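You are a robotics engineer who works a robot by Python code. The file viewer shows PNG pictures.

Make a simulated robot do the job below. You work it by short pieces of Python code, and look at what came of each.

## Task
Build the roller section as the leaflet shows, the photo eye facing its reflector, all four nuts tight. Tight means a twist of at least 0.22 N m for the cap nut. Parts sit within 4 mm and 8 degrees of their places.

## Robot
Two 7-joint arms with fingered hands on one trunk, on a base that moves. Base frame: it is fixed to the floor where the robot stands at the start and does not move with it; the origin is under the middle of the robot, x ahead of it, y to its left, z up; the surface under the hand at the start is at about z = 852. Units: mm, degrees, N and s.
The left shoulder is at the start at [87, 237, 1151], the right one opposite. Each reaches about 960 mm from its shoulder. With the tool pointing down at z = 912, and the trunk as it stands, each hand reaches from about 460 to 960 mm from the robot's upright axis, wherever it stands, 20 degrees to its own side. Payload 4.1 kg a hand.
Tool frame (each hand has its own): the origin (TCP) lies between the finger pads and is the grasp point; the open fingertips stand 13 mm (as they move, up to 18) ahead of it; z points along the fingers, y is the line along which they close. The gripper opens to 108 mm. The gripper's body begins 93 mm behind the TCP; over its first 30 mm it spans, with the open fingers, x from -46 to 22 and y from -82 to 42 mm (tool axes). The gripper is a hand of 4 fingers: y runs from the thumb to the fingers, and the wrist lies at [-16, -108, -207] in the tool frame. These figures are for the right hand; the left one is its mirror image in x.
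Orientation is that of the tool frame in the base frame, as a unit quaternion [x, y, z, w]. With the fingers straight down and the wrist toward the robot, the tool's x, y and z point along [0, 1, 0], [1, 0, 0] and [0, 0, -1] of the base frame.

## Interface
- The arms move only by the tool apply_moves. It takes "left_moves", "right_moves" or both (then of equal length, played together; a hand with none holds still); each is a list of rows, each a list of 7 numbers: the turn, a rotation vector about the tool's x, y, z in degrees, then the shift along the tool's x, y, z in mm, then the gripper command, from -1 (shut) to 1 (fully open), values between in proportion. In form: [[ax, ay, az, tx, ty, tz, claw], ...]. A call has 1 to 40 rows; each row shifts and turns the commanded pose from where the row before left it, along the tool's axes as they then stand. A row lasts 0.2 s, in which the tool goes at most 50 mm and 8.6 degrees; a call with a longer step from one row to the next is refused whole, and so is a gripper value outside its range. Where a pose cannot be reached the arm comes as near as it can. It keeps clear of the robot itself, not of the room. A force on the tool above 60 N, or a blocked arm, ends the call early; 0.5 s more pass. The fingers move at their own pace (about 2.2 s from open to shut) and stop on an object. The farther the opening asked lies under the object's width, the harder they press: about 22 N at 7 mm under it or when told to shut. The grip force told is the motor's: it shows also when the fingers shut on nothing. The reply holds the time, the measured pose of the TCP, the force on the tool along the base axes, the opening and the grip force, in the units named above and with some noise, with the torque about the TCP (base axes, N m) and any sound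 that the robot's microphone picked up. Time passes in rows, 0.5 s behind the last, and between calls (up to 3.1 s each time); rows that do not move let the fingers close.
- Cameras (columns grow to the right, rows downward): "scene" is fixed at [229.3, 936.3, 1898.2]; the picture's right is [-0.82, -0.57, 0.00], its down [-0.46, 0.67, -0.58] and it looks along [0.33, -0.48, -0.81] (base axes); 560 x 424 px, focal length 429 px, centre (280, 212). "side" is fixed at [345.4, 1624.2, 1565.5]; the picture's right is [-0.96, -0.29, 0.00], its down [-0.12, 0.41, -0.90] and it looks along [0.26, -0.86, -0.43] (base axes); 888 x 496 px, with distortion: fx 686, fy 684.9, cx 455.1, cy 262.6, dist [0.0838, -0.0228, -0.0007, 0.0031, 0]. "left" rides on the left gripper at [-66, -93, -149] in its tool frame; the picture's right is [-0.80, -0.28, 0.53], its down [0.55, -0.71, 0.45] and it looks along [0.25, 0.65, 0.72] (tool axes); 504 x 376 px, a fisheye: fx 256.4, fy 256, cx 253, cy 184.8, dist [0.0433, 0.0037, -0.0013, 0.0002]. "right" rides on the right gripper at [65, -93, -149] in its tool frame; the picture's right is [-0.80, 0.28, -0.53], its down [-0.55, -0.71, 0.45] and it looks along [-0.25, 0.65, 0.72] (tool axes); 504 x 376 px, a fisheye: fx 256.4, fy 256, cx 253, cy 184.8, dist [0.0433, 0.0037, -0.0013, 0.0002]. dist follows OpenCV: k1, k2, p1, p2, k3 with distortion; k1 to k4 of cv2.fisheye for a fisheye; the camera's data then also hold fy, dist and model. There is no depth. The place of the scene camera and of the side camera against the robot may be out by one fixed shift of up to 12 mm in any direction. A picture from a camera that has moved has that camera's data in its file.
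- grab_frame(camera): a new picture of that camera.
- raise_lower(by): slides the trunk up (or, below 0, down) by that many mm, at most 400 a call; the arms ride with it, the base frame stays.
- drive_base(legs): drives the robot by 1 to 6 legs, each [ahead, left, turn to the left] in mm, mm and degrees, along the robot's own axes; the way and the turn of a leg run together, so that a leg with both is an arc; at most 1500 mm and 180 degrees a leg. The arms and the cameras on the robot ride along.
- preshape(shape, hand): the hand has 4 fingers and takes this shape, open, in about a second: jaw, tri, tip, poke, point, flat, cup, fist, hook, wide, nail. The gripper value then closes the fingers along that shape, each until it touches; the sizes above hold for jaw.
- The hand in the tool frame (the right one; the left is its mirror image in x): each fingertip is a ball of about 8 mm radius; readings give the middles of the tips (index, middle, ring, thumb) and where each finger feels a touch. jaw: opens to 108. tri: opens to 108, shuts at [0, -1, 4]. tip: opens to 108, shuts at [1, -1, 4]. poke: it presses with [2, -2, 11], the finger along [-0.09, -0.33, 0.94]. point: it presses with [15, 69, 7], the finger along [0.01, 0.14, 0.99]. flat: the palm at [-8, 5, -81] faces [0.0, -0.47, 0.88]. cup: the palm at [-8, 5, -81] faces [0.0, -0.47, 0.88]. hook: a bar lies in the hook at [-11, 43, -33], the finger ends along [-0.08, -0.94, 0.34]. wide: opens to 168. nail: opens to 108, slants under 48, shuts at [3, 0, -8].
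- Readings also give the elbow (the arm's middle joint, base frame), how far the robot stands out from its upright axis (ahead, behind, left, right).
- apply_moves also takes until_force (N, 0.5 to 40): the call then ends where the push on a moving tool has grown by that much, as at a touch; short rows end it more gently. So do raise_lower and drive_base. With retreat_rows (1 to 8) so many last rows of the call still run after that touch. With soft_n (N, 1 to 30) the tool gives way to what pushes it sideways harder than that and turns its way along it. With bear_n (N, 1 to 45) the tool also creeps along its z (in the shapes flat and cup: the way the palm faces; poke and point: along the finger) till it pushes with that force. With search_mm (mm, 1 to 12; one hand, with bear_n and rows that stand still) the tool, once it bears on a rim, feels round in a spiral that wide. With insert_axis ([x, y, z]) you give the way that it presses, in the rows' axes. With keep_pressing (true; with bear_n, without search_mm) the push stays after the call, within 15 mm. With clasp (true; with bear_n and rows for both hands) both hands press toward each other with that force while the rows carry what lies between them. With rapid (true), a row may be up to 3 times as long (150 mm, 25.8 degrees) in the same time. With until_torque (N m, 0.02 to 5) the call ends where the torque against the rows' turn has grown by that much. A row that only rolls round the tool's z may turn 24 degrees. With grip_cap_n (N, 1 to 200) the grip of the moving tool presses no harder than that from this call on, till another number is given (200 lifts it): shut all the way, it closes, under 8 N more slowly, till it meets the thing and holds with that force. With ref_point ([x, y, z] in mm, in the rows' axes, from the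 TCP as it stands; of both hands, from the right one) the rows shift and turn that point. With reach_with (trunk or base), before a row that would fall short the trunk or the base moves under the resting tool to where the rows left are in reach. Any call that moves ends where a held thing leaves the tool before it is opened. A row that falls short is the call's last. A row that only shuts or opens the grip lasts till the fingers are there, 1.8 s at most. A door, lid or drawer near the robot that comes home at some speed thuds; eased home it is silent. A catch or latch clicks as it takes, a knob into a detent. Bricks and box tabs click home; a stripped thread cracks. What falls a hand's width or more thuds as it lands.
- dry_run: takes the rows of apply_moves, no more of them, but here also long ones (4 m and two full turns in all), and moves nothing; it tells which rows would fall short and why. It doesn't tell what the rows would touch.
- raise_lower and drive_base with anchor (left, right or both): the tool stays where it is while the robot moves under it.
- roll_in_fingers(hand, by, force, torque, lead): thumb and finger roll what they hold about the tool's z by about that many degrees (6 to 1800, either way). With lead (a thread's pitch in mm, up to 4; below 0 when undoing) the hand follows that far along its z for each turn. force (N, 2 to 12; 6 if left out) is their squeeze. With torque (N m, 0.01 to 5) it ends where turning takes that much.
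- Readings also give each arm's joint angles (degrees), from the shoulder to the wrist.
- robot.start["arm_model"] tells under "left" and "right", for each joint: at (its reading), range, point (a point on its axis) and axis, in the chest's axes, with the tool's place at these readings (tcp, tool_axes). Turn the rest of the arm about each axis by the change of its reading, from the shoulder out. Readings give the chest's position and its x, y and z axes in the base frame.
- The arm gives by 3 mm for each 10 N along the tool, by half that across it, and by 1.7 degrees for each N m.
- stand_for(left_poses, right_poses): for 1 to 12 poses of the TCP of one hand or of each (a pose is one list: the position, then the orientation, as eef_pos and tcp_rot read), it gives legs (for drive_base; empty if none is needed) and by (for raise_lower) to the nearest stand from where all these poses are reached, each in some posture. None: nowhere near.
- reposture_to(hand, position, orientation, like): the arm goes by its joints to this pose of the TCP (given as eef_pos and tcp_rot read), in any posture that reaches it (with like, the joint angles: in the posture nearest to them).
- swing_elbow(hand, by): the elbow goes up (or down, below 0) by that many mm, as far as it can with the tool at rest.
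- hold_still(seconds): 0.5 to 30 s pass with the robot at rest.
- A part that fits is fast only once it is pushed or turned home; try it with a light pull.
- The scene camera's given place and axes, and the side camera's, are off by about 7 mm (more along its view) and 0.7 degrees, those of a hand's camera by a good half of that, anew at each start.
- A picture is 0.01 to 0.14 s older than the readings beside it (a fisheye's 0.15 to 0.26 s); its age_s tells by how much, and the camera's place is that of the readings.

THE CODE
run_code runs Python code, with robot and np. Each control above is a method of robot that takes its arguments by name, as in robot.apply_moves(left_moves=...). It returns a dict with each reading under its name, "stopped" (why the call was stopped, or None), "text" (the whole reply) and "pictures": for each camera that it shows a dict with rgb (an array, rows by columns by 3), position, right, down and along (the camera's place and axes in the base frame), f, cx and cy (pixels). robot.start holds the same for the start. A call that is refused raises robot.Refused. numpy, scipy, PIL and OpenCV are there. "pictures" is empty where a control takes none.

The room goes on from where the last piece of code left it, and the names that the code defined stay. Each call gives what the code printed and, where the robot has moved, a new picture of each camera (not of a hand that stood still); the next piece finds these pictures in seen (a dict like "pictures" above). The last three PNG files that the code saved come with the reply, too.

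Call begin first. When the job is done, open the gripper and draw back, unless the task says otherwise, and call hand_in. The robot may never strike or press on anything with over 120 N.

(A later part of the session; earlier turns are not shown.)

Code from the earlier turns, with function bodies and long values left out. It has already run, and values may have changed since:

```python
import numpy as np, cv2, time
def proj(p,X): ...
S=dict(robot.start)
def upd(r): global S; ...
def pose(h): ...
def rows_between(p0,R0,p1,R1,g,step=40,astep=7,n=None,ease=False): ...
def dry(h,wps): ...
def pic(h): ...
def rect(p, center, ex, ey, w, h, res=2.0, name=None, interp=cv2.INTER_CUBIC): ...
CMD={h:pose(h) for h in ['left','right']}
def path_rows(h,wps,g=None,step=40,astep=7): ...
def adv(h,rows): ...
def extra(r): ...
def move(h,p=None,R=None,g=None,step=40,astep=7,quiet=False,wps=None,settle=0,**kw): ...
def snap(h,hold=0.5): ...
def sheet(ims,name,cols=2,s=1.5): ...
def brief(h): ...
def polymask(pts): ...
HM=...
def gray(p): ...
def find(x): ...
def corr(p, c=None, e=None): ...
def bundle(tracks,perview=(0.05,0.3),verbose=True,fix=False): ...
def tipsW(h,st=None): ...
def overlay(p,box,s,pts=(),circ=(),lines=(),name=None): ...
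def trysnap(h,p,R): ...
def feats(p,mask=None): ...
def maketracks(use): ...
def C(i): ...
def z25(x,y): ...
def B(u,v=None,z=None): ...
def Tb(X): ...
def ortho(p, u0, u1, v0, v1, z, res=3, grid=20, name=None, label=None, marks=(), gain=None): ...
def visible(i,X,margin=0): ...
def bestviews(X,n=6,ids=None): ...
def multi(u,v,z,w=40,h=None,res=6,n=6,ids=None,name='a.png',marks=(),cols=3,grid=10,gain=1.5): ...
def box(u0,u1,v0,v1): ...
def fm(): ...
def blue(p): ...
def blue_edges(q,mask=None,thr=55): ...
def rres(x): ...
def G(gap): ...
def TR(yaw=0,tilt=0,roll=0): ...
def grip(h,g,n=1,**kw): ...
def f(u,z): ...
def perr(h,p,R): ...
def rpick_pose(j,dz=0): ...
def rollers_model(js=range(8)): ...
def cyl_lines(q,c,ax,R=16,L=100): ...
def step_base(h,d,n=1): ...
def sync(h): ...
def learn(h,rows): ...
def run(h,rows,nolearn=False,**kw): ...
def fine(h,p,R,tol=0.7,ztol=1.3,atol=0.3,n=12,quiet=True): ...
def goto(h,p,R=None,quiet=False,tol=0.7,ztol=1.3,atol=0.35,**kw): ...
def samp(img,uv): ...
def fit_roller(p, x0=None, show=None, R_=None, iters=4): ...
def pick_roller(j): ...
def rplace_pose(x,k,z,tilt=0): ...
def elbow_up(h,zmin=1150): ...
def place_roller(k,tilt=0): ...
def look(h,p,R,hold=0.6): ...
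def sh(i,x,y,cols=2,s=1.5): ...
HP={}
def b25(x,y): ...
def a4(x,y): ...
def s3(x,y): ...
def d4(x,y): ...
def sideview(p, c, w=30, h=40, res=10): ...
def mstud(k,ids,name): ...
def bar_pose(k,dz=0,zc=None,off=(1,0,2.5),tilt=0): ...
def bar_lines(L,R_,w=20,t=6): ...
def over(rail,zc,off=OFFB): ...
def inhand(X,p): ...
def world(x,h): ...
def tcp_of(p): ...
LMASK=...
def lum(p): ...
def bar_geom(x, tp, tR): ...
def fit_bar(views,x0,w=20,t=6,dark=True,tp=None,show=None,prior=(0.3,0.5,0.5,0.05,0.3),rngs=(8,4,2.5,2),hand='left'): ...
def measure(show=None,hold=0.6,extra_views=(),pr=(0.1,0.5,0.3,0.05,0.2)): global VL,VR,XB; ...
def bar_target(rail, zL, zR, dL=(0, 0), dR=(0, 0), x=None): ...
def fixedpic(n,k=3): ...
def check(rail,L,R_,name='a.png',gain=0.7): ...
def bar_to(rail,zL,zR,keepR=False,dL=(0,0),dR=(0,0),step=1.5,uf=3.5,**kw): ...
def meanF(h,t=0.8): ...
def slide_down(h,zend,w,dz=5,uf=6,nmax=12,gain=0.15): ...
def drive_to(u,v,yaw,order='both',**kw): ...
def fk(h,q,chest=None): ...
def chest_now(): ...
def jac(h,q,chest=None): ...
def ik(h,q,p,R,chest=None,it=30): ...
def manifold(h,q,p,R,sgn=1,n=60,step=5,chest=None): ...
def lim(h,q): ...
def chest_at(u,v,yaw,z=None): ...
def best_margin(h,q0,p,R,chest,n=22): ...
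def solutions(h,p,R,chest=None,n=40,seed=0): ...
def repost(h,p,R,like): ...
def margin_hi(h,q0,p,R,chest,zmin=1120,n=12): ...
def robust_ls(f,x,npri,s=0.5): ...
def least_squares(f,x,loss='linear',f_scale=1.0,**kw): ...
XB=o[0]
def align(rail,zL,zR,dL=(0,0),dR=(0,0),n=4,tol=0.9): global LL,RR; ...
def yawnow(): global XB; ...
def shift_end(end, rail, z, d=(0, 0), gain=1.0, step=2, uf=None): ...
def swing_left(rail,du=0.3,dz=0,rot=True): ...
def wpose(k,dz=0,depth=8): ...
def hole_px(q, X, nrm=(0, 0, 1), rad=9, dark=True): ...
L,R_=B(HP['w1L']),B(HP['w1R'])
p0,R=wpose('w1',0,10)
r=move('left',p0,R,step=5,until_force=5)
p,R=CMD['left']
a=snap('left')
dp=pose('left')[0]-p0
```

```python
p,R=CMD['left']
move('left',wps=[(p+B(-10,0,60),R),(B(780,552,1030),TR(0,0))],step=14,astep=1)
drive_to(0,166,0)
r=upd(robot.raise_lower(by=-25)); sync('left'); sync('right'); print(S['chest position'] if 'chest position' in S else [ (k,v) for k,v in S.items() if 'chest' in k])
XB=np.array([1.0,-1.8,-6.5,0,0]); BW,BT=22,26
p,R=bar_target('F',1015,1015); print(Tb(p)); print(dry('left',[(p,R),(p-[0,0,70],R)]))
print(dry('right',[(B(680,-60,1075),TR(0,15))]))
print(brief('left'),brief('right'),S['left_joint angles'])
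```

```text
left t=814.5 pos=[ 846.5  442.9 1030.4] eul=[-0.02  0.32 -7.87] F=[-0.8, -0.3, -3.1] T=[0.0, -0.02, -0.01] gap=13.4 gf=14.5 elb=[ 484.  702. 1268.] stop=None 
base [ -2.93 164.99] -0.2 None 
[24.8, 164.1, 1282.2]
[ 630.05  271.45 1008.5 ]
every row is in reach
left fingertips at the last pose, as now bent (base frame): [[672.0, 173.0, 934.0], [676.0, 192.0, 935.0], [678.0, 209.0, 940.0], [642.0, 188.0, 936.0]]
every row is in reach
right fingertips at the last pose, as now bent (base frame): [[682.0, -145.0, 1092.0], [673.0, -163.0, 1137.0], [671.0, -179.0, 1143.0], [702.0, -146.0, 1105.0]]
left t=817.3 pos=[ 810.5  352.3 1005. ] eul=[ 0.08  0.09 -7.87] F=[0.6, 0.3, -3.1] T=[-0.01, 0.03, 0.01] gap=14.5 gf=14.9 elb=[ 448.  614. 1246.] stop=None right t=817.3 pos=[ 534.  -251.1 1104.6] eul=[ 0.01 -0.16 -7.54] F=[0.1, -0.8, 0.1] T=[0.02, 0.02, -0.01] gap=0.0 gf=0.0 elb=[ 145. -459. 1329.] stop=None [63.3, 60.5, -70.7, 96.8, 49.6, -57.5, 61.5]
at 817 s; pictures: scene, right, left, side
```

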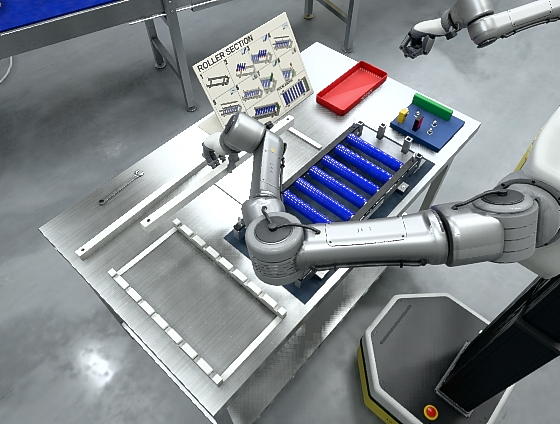

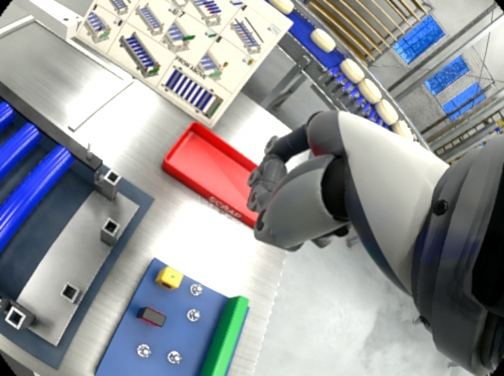

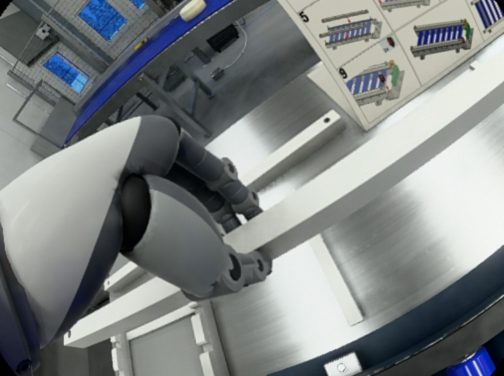

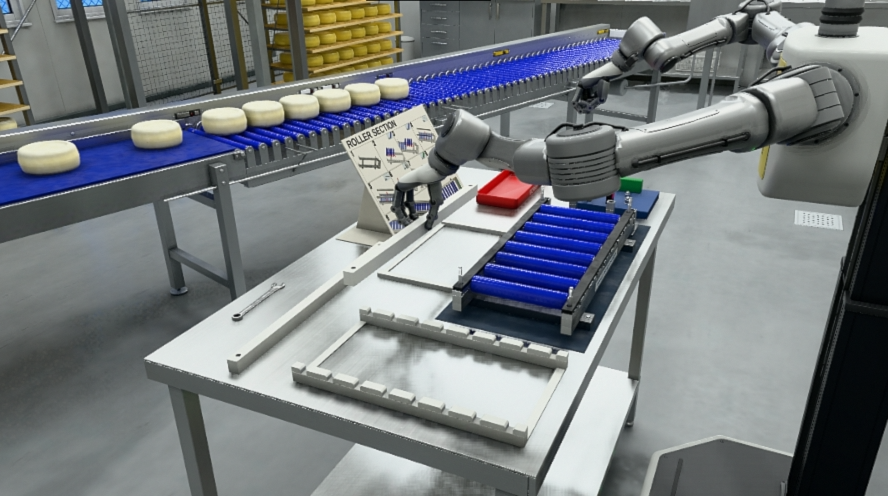

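```python
def fit_w(views,x0,w=22,t=26,show=None,prior=(0.1,0.3,0.2,0.05,0.1),rngs=(7,3.5,2.5,2),hw=4.0,verbose=False):
    x=np.array(x0,float); x0=x.copy(); data=[]
    for p in views:
        q=corr(p) if 'hand' in p else p
        mask=LMASK if p.get('hand')=='left' else HM['right'] if p.get('hand')=='right' else p.get('mask')
        data.append((q,lum(p),mask))
    tp,tR=tcp_of(views[0]); aa=np.linspace(-275,275,80); bb=np.linspace(-w/2+3,w/2-3,6)
    def geom(x):
        c,d,s,n=bar_geom(x,tp,tR); Pp=[];Nn=[]
        for sg in (1,-1):
            Pp+=[c+aa[:,None]*d+sg*s*w/2, c+sg*280*d+bb[:,None]*s]; Nn+=[np.tile(sg*s,(80,1)),np.tile(sg*d,(6,1))]
        return np.concatenate(Pp),np.concatenate(Nn),d,s,[c+262*d,c-262*d]
    for it,rng in enumerate(rngs):
        obs=[];hobs=[]
        Pp,Nn,d,s,HH=geom(x)
        for q,img,mask in data:
            uv=proj(q,Pp); tang=np.where((np.abs(Nn@d)>0.5)[:,None],s,d)
            tt=proj(q,Pp+tang*0.5)-uv; nn=np.c_[tt[:,1],-tt[:,0]]; nn/=np.linalg.norm(nn,axis=1)[:,None]
            nn*=np.sign(((proj(q,Pp+Nn*0.5)-uv)*nn).sum(1))[:,None]
            ts=np.arange(-rng,rng+.01,0.2); pr=np.exp(samp(img,uv[:,None]+ts[None,:,None]*nn[:,None])); g=-np.gradient(pr,axis=1)*5
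            k=g.argmax(1); st=g.max(1); tg=uv+ts[k][:,None]*nn
            Hh,Ww=img.shape; ok=(st>12)&(k>0)&(k<len(ts)-1)&(uv[:,0]>6)&(uv[:,0]<Ww-7)&(uv[:,1]>6)&(uv[:,1]<Hh-7)&((Pp-q['position'])@q['along']>0)
            if mask is not None: ok&=mask[np.clip(uv[:,1].astype(int),0,Hh-1),np.clip(uv[:,0].astype(int),0,Ww-1)]==0
            if 'hand' not in q: ok&=False
            obs.append((q,tg,nn,ok))
            if it>0:
              for j,Hx in enumerate(HH):
                u=proj(q,Hx)
                if not(8<u[0]<Ww-8 and 8<u[1]<Hh-8) or (Hx-q['position'])@q['along']<0: continue
                if 'hand' not in q and j==1: continue
                hp=hole_px(q,Hx,rad=8.5)
                if hp is not None and np.linalg.norm(hp[0]-Hx)<7 and 35<hp[2]<150: hobs.append((q,j,hp[1],hp[2]))
        def f(x):
            Pp,_,_,_,HH=geom(x)
            return np.r_[np.concatenate([(((proj(q,Pp)-tg)*nn).sum(1))[ok] for q,tg,nn,ok in obs]),
                         np.concatenate([np.repeat(proj(q,HH[j])-u,int(hw*(3 if q.get('hand')=='right' else 1.5))) for q,j,u,_ in hobs]+[np.zeros(0)]),(x-x0)*prior]
        s_=least_squares(f,x,loss='cauchy',f_scale=0.5); x=s_.x
    c,d,s,n=bar_geom(x,tp,tR); HH=[c+262*d,c-262*d]
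    hres=[(q.get('hand','fix'),'LR'[j],np.round(proj(q,HH[j])-u,1).tolist(),int(ar)) for q,j,u,ar in hobs]
    if show:
        ims=[]
        for q,tg,nn,ok in obs[:2]:
            Hh,Ww=np.asarray(q['rgb']).shape[:2]
            im=overlay(q,(0,0,Ww,Hh),2.5,lines=[(q,l,(0,255,0)) for l in bar_lines(c+262*d,c-262*d,w,t)])
            for u in tg[ok]: cv2.circle(im,tuple(np.round((u+.5)*2.5-.5).astype(int)),1,(255,0,0),-1)
            ims.append(im)
        sheet(ims,show,1,1)
    return x,Tb(HH[0]),Tb(HH[1]),[int(o[3].sum()) for o in obs],(round(float(np.median(np.abs(s_.fun))),2),hres)
def measure(show=None,hold=0.6,fixed=True,pr=(0.1,0.3,0.2,0.05,0.1)):
    global XB,VL,VR,VS
    VL=snap('left',hold); VR=snap('right',0); VS=[fixedpic('side',2),fixedpic('scene',2)] if fixed else []
    x,L,R_,n,e=fit_w([VL,VR,*VS],XB,BW,BT,show=show,prior=pr); XB=x
    print('bar',x,'L',L,'R',R_,n,e,'F',S['left_wrist_force'],'T',S['left_ft_torque'])
    return L,R_
move('right',B(680,-70,1085),TR(0,15))
p,R=bar_target('F',1020,1018)
move('left',wps=[(CMD['left'][0]+[0,0,15],None),(p,R)],step=15,astep=1)
LL,RR=measure('a.png')
```

```text
right t=819.6 pos=[ 666.  -158.3 1084.8] eul=[-0.27 15.05 -7.64] F=[-0.2, 0.4, -0.2] T=[-0.02, 0.0, 0.0] gap=0.0 gf=0.1 elb=[ 332. -370. 1276.] stop=None 
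left t=823.3 pos=[ 658.5  185.6 1011.9] eul=[ 0.08  0.09 -7.87] F=[0.6, 0.2, -3.6] T=[-0.02, 0.02, 0.03] gap=14.1 gf=15.0 elb=[ 480.  552. 1216.] stop=None 
bar [ 1.   -0.76 -5.44 -0.32 -1.48] L [ 627.65  535.56 1025.26] R [ 628.6    11.74 1011.85] [82, 51, 0, 0] (0.18, [('left', 'L', [0.1, 0.9], 61), ('right', 'R', [-0.1, 0.0], 64), ('fix', 'L', [0.1, 0.0], 53), ('fix', 'L', [0.3, 0.3], 56)]) F [0.2, 0.2, -3.1] T [-0.02, -0.01, -0.02]
at 824 s; pictures: scene, right, left, side, a.png
```

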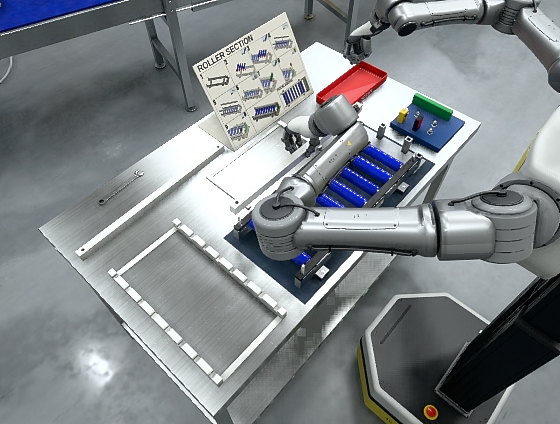

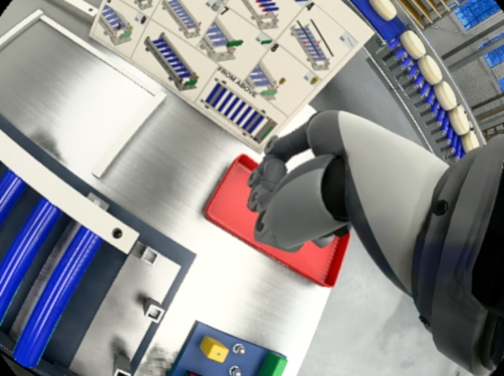

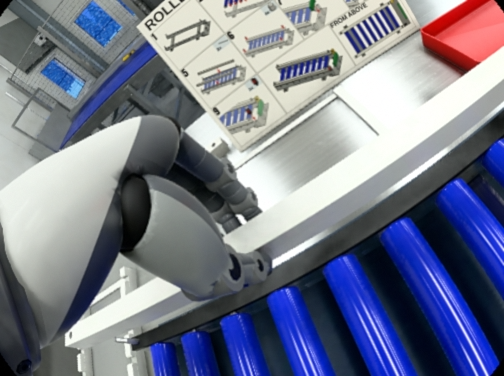

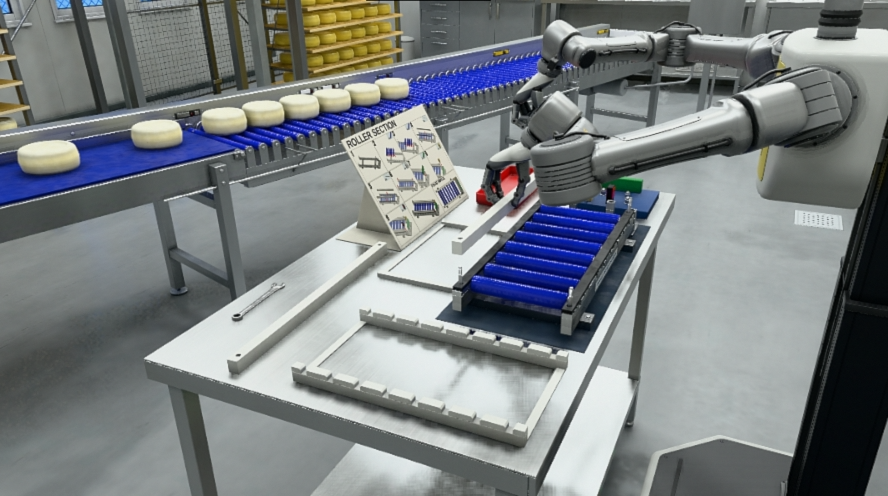

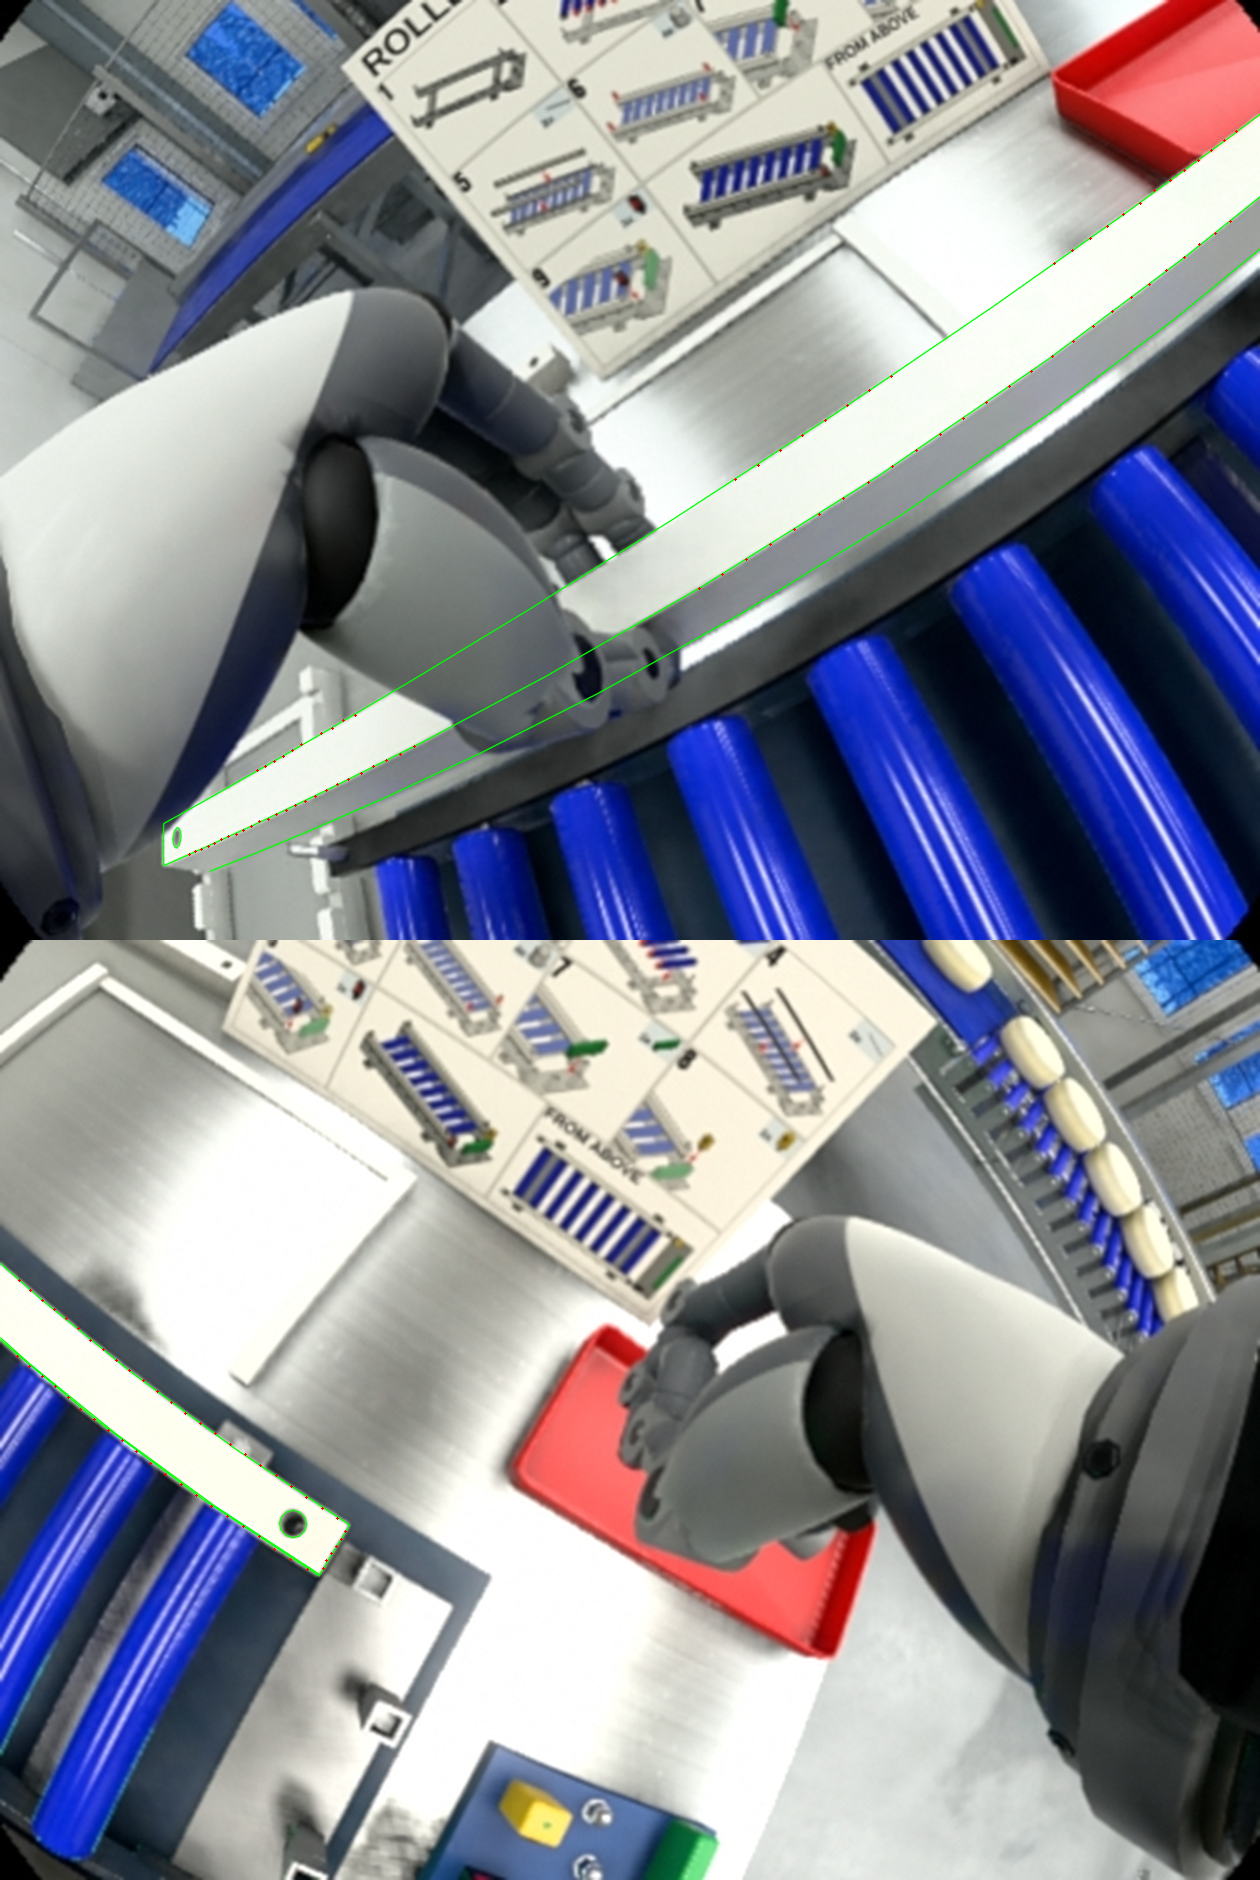

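```python
move('right',B(678,-58,1060),TR(0,15),quiet=True)
LL,RR=measure()
p,R=bar_target('F',1001,994)
move('left',p,R,step=4,astep=0.3,quiet=True)
LL,RR=measure()
print(align('F',1001,994,n=5))
check('F',LL,RR,gain=1.0)
```

```text
bar [ 2.35 -0.32 -4.91 -0.52 -0.87] L [ 627.23  537.08 1021.93] R [ 630.04   13.14 1014.09] [85, 51, 0, 0] (0.13, [('left', 'L', [-0.1, 0.1], 58), ('right', 'R', [0.1, -0.0], 65), ('fix', 'L', [-0.1, 1.0], 51), ('fix', 'L', [0.1, 0.9], 44)]) F [-0.4, -0.2, -3.3] T [0.0, -0.01, 0.01]
bar [ 2.51 -0.89 -5.8  -0.36 -0.86] L [ 627.02  534.85 1002.43] R [628.48  10.92 993.99] [85, 55, 0, 0] (0.2, [('left', 'L', [-0.2, 0.2], 63), ('right', 'R', [0.1, 0.2], 66), ('fix', 'L', [-0.4, 0.5], 54), ('fix', 'L', [-0.2, 0.6], 51)]) F [0.1, 0.5, -3.4] T [-0.05, 0.01, 0.0]
bar [ 2.51 -0.26 -4.73 -0.36 -0.97] L [628.85 534.79 998.79] R [626.36  10.82 993.53] [87, 55, 0, 0] (0.17, [('left', 'L', [-0.0, 0.1], 57), ('right', 'R', [0.1, 0.0], 65), ('fix', 'L', [-0.1, 1.2], 52), ('fix', 'L', [0.0, 1.0], 55)]) F [0.1, -0.4, -2.8] T [-0.03, 0.02, -0.01]
bar [ 1.98 -2.27 -7.37  1.72  0.62] L [637.53 533.92 995.39] R [ 616.22   10.43 1004.2 ] [77, 52, 0, 0] (0.2, [('right', 'R', [0.1, -0.1], 66), ('fix', 'L', [-0.2, 1.1], 62), ('fix', 'L', [0.0, 0.9], 57)]) F [-0.4, -0.4, -3.2] T [-0.03, 0.0, 0.03]
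bar [ 2.71  0.11 -3.49  1.02  0.  ] L [ 624.41  535.42 1000.31] R [631.3   11.62 987.95] [83, 55, 0, 0] (0.21, [('left', 'L', [-0.1, 0.1], 60), ('right', 'R', [0.1, 0.1], 64), ('fix', 'L', [0.1, 1.0], 53), ('fix', 'L', [0.2, 1.1], 42)]) F [0.7, -0.1, -2.5] T [-0.03, 0.01, 0.02]
bar [ 3.05 -0.83 -5.06  1.26  0.37] L [ 626.72  534.96 1003.58] R [627.4   11.03 994.76] [81, 54, 0, 0] (0.2, [('left', 'L', [-0.2, 0.2], 57), ('right', 'R', [0.1, 0.2], 61), ('fix', 'L', [-0.5, 0.8], 55), ('fix', 'L', [-0.2, 0.9], 43)]) F [-0.7, -0.7, -3.6] T [0.02, -0.01, 0.0]
bar [ 2.43 -1.05 -5.37  1.28  0.39] L [ 628.29  534.09 1001.18] R [628.92  10.16 992.9 ] [80, 55, 0, 0] (0.19, [('left', 'L', [-0.2, 0.2], 58), ('right', 'R', [0.1, 0.1], 64), ('fix', 'L', [-0.5, 0.9], 49), ('fix', 'L', [-0.3, 0.9], 45)]) F [-0.1, -0.3, -3.4] T [0.0, 0.02, -0.01]
False
at 839 s; pictures: scene, right, left, side, a.png
```

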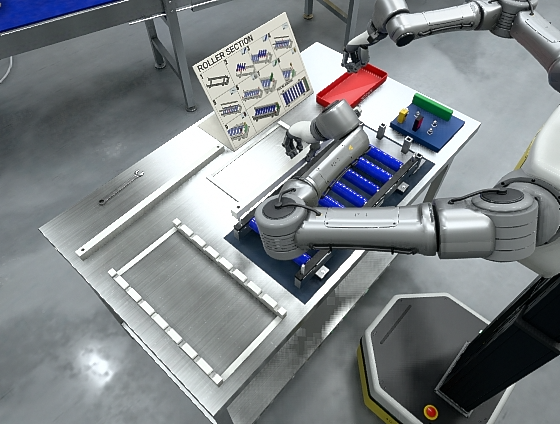

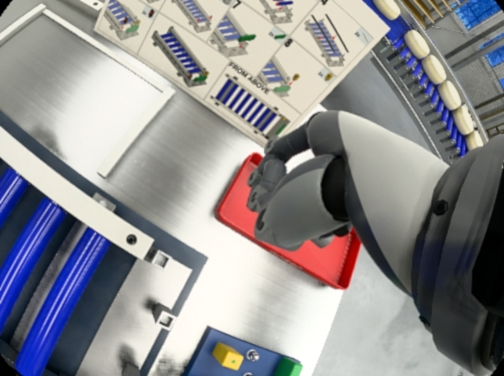

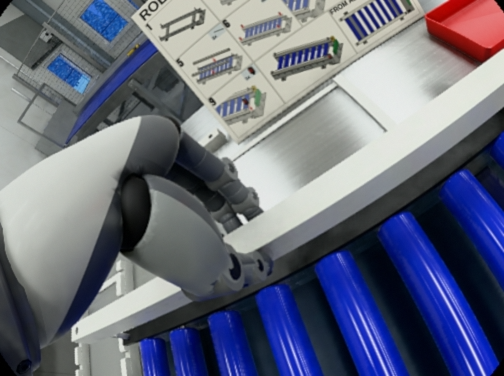

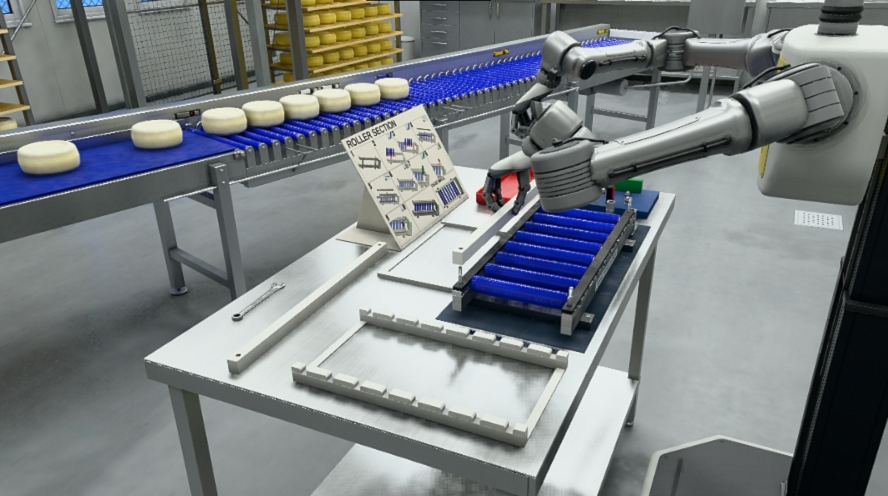

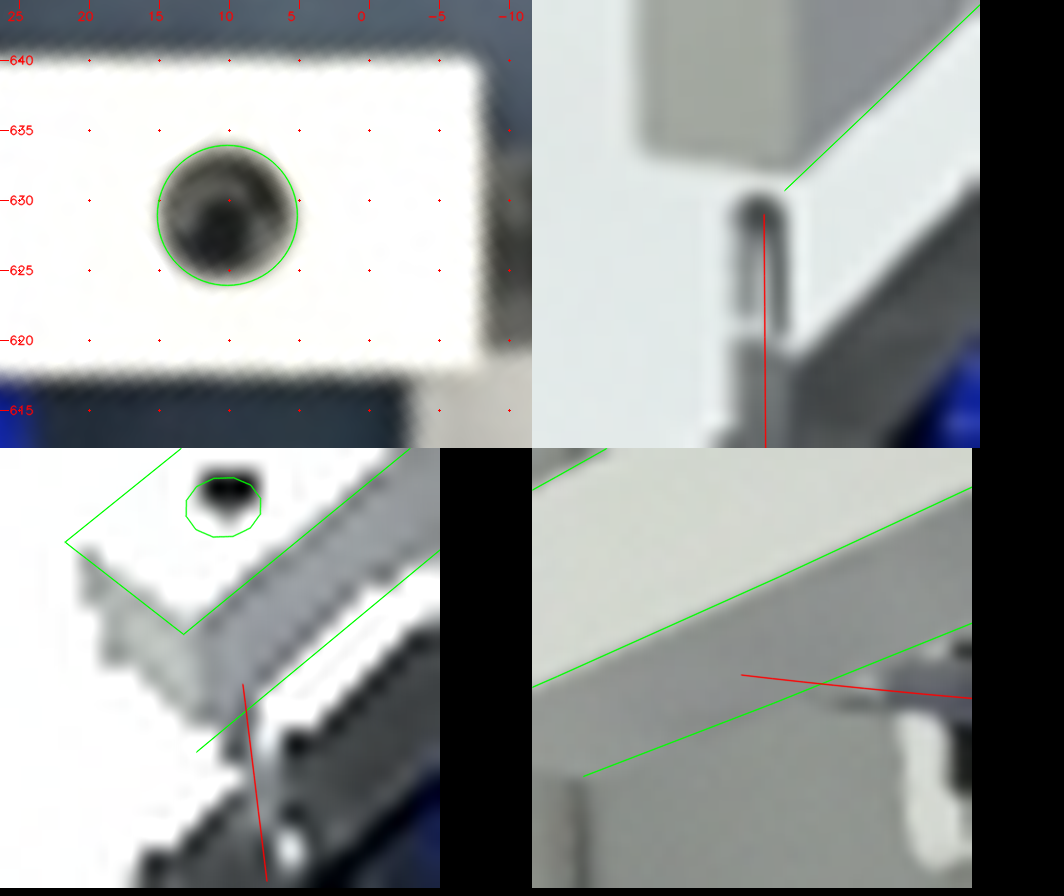

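```python
def creep(h,d,uf=4,st=0.45,**kw):
    p,R=CMD[h]; rows=path_rows(h,[(p+np.array(d,float),R)],step=st)
    r=run(h,rows,nolearn=True,until_force=uf,**kw)
    print(' creep',Tb(pose(h)[0]),r['stopped'],S[h+'_wrist_force']); return r
creep('left',B(-0.4,0.2,-9))
LL,RR=measure()
check('F',LL,RR,gain=1.0)
```

```text
creep [628.32 270.53 984.4 ] None [1.3, 1.3, -0.2]
bar [ 3.01 -1.01 -5.66  0.37  1.27] L [624.1  534.94 990.55] R [632.3   11.   990.79] [88, 56, 0, 0] (0.19, [('left', 'L', [-0.3, 0.2], 56), ('right', 'R', [0.1, -0.0], 58), ('fix', 'L', [-0.7, 0.6], 51), ('fix', 'L', [-0.2, 0.5], 46)]) F [0.1, 0.1, -0.7] T [-0.02, 0.03, 0.0]
at 844 s; pictures: scene, left, side, a.png
```

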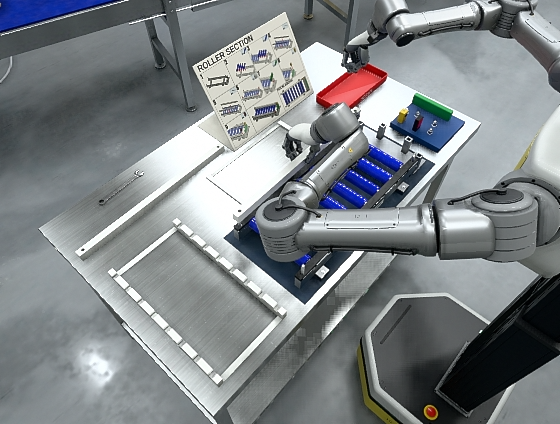

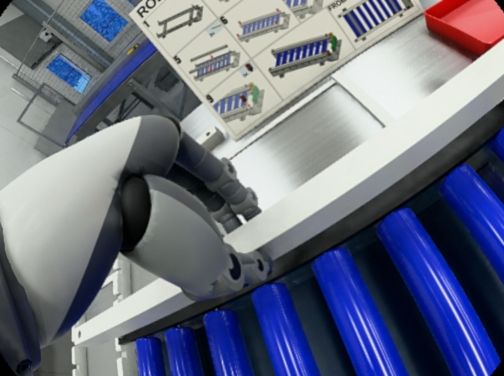

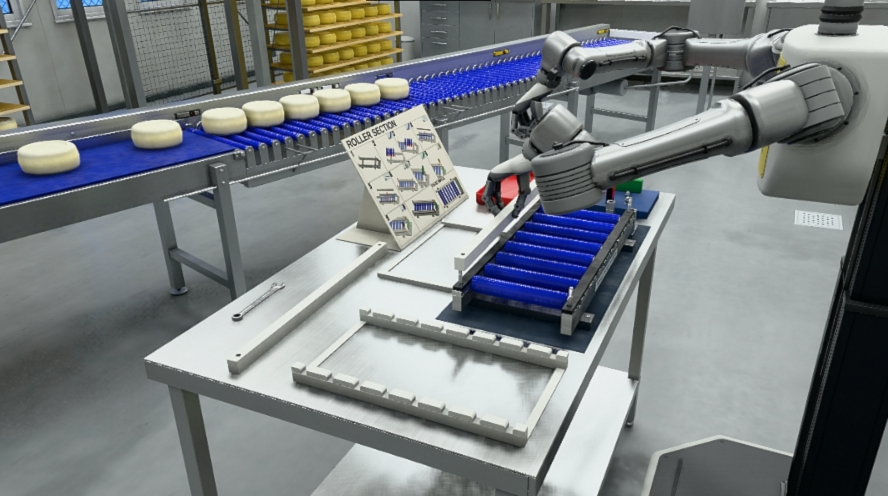

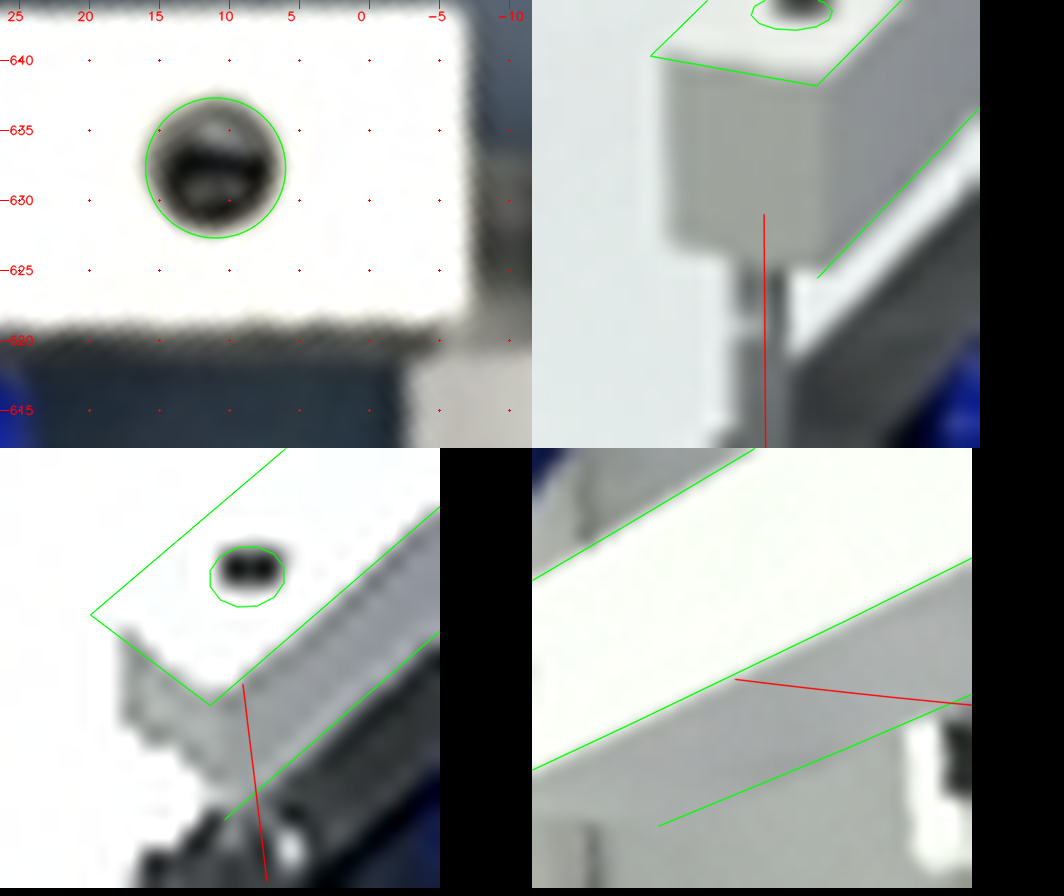

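```python
creep('left',[0,0,4],uf=8)
grip('left',-1,3,grip_cap_n=12)
for i in range(3):
    LL,RR=measure(hold=1.5); print(S['left_fingertips'])
```

```text
creep [628.8  270.69 986.1 ] None [0.0, 0.3, -3.4]
left t=847.4 pos=[659.4 184.  986.1] eul=[ 1.38 -0.   -6.32] F=[0.7, -0.3, -3.2] T=[0.0, -0.01, 0.02] gap=14.9 gf=12.0 elb=[ 479.  542. 1200.] stop=None [[-9.2, 15.1, 4.7], [10.6, 16.0, 4.4], [27.3, 15.7, 0.0], [1.5, -18.0, 2.8]] 
bar [ 3.09 -0.87 -5.53  0.79 -0.1 ] L [626.38 534.62 998.9 ] R [630.71  10.81 985.47] [80, 55, 0, 0] (0.2, [('left', 'L', [-0.2, 0.2], 59), ('right', 'R', [0.1, 0.1], 64), ('fix', 'L', [-0.8, 0.9], 58), ('fix', 'L', [-0.4, 0.6], 50)]) F [0.7, 0.1, -3.8] T [-0.02, 0.01, -0.02]
[[-9.2, 15.1, 4.7], [10.6, 16.0, 4.4], [27.3, 15.7, 0.0], [1.5, -18.0, 2.8]]
bar [ 3.05 -0.83 -5.51  0.8  -0.11] L [626.43 534.68 998.95] R [630.72  10.88 985.4 ] [80, 55, 0, 0] (0.2, [('left', 'L', [-0.2, 0.2], 59), ('right', 'R', [0.1, 0.1], 64), ('fix', 'L', [-0.8, 0.8], 60), ('fix', 'L', [-0.4, 0.6], 52)]) F [-0.5, 0.0, -3.0] T [0.0, -0.06, -0.03]
[[-9.2, 15.1, 4.7], [10.6, 16.0, 4.4], [27.3, 15.7, 0.0], [1.5, -18.0, 2.8]]
bar [ 3.02 -0.82 -5.5   0.8  -0.11] L [626.45 534.65 998.92] R [630.72  10.84 985.39] [81, 56, 0, 0] (0.21, [('left', 'L', [-0.2, 0.2], 59), ('right', 'R', [0.1, 0.1], 63), ('fix', 'L', [-0.8, 0.8], 61), ('fix', 'L', [-0.4, 0.6], 52)]) F [-0.1, 0.3, -3.7] T [-0.02, 0.0, -0.02]
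[[-9.2, 15.1, 4.7], [10.6, 16.0, 4.4], [27.3, 15.7, 0.0], [1.5, -18.0, 2.8]]
at 852 s; pictures: scene, side
```

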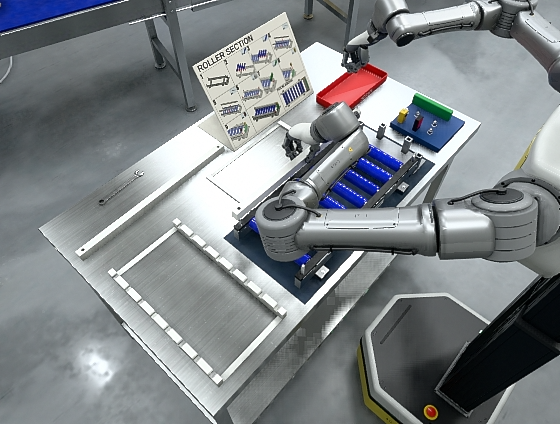

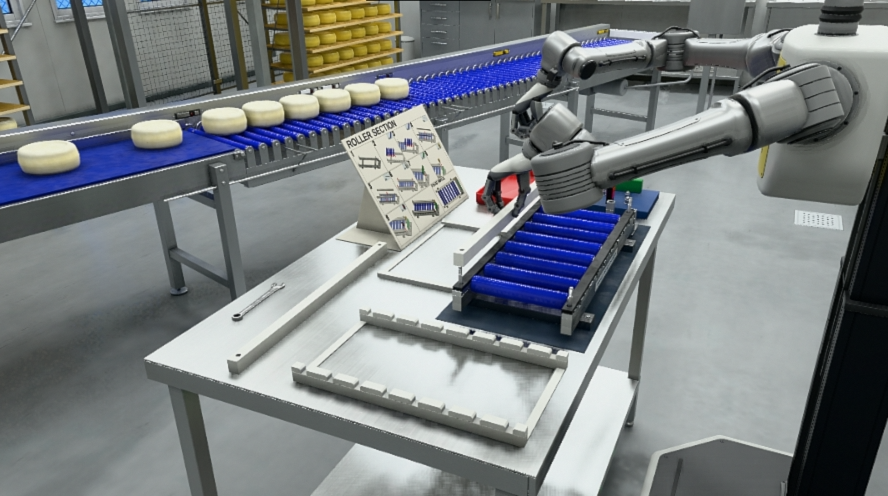

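```python
creep('left',B(1.2,0,-2))
LL,RR=measure()
check('F',LL,RR,gain=1.0)
```

```text
creep [630.07 270.26 985.3 ] None [0.2, 0.2, -2.2]
bar [ 2.89 -0.24 -4.37  0.98 -0.02] L [628.17 534.4  996.06] R [630.96  10.55 983.65] [81, 57, 0, 0] (0.19, [('left', 'L', [-0.1, 0.2], 57), ('right', 'R', [0.1, 0.0], 65), ('fix', 'L', [-0.2, 1.1], 54), ('fix', 'L', [-0.1, 1.0], 52)]) F [-0.5, -0.2, -3.6] T [-0.02, 0.01, -0.02]
at 854 s; pictures: scene, side, a.png
```

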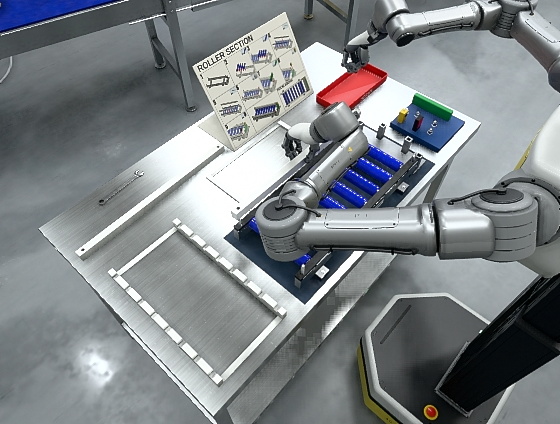

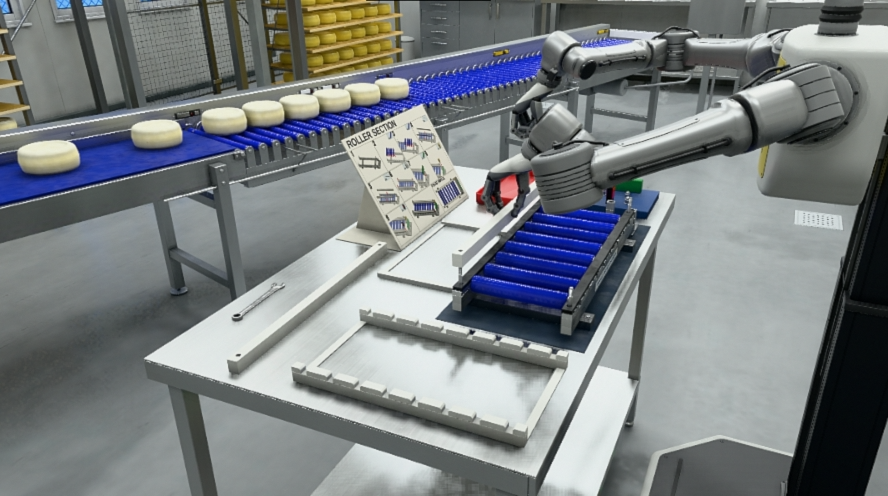

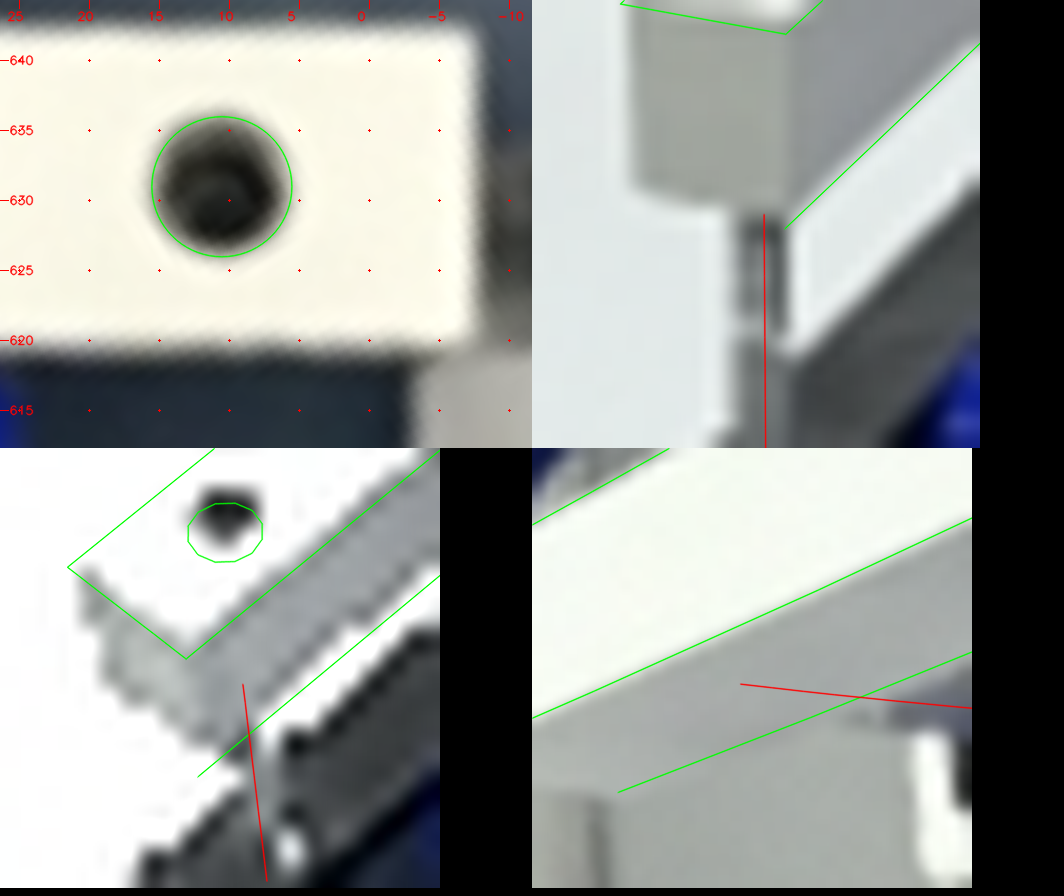

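```python
creep('left',B(0.3,0,-12))
LL,RR=measure()
check('F',LL,RR,gain=1.0)
```

```text
creep [630.05 269.65 975.5 ] None [1.1, 0.2, -2.7]
bar [ 2.77  0.49 -2.9   0.86 -0.84] L [626.56 534.74 988.54] R [630.26  11.13 968.66] [82, 59, 0, 0] (0.21, [('left', 'L', [0.0, 3.2], 49), ('right', 'R', [0.1, 0.0], 70), ('fix', 'L', [0.5, 1.0], 50), ('fix', 'L', [0.3, 1.1], 50)]) F [-0.1, -1.1, -3.3] T [0.03, -0.03, -0.09]
at 861 s; pictures: scene, left, side, a.png
```

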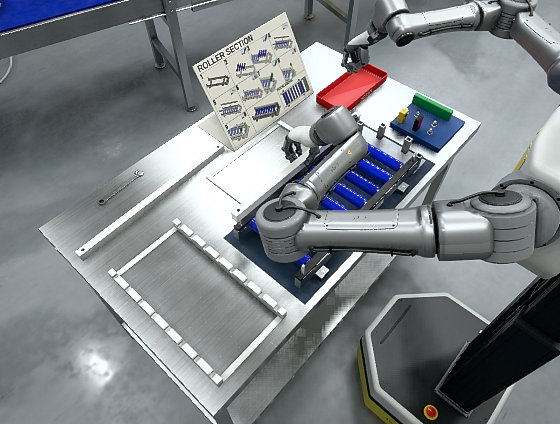

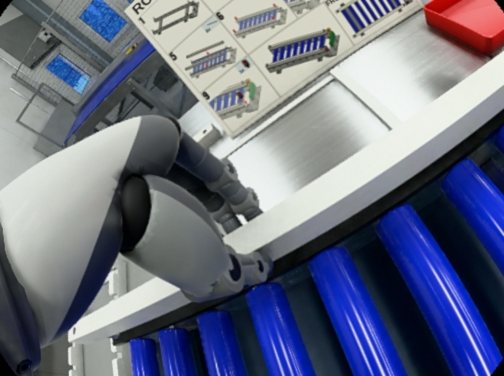

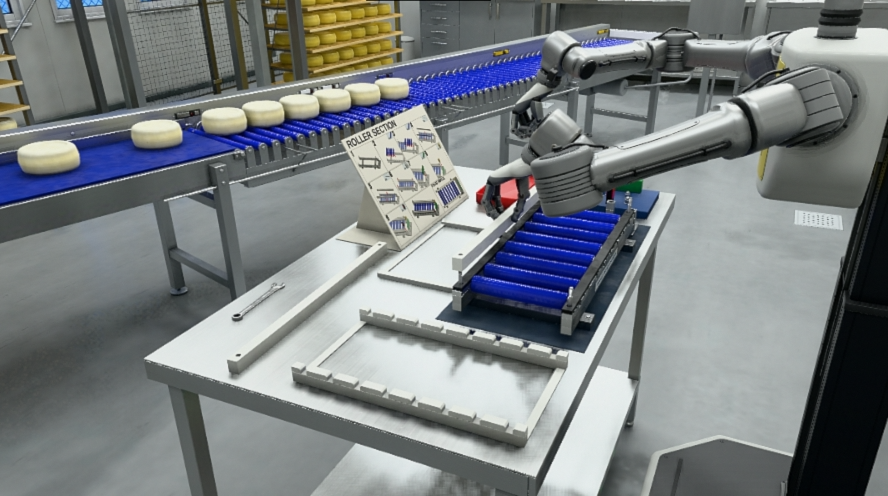

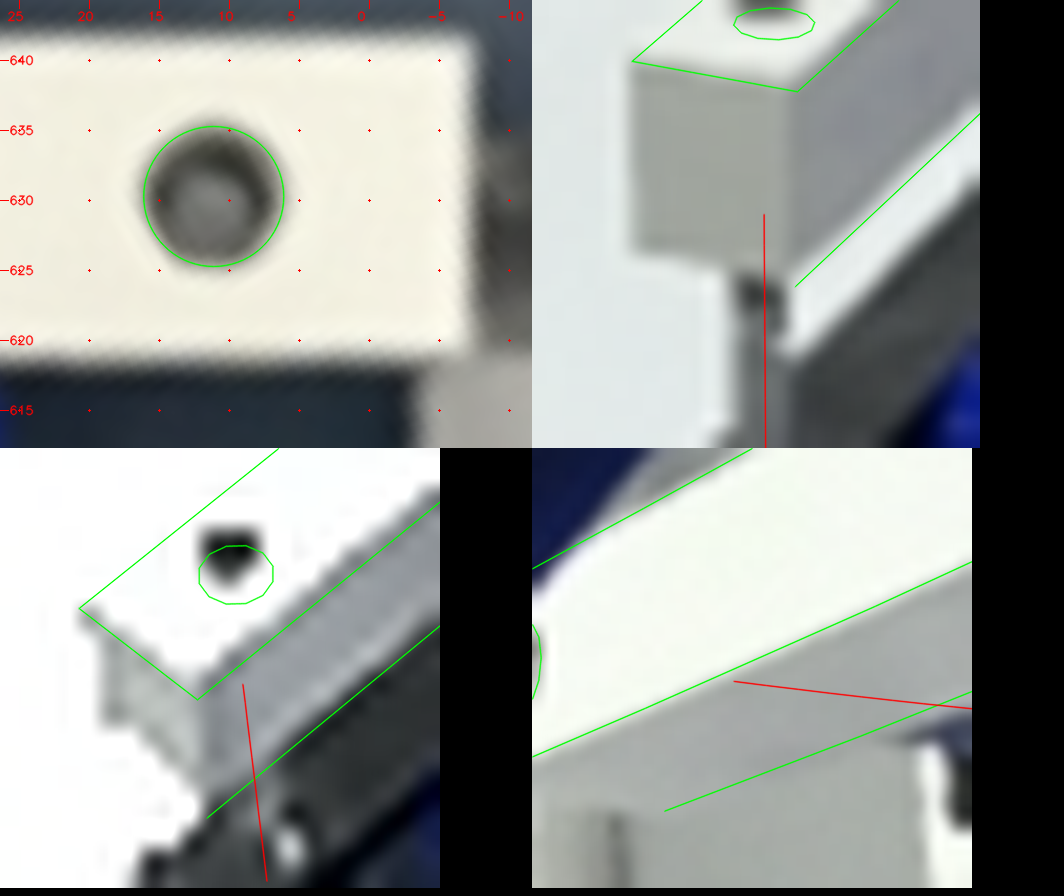

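```python
LL,RR=measure('b.png')
LL,RR=measure('b.png')
check('F',LL,RR,gain=1.0); print(S['left_fingertips'],S['left_touch'],meanF('left',2),S['left_ft_torque'])
```

```text
bar [ 2.71  0.46 -2.59  0.94 -0.33] L [626.63 534.71 985.92] R [630.08  10.94 970.84] [81, 59, 0, 0] (0.36, [('left', 'L', [0.4, -0.0], 60), ('right', 'R', [-0.0, -0.0], 70), ('fix', 'L', [0.5, -0.5], 53), ('fix', 'L', [0.2, 0.4], 52)]) F [0.3, 0.4, -2.0] T [-0.02, -0.02, 0.0]
bar [ 2.78  0.43 -2.88  0.88 -0.11] L [626.47 534.76 985.11] R [630.22  10.94 972.02] [83, 59, 0, 0] (0.22, [('left', 'L', [0.0, -0.0], 62), ('right', 'R', [0.1, -0.0], 67), ('fix', 'L', [0.6, 1.0], 59), ('fix', 'L', [0.4, 1.1], 42)]) F [0.4, -0.1, -3.0] T [0.0, 0.01, -0.03]
[[-8.9, 13.7, 5.0], [10.1, 16.4, 3.4], [27.3, 15.7, 0.0], [1.5, -18.0, 2.8]] [[-9.1, 9.5, 5.1], [9.1, 10.4, 4.4], [26.4, 10.1, 0.2], [0.5, -13.3, 3.2]] [-0.02  0.   -2.89] [0.0, -0.02, -0.05]
at 864 s; pictures: scene, side, b.png, a.png
```

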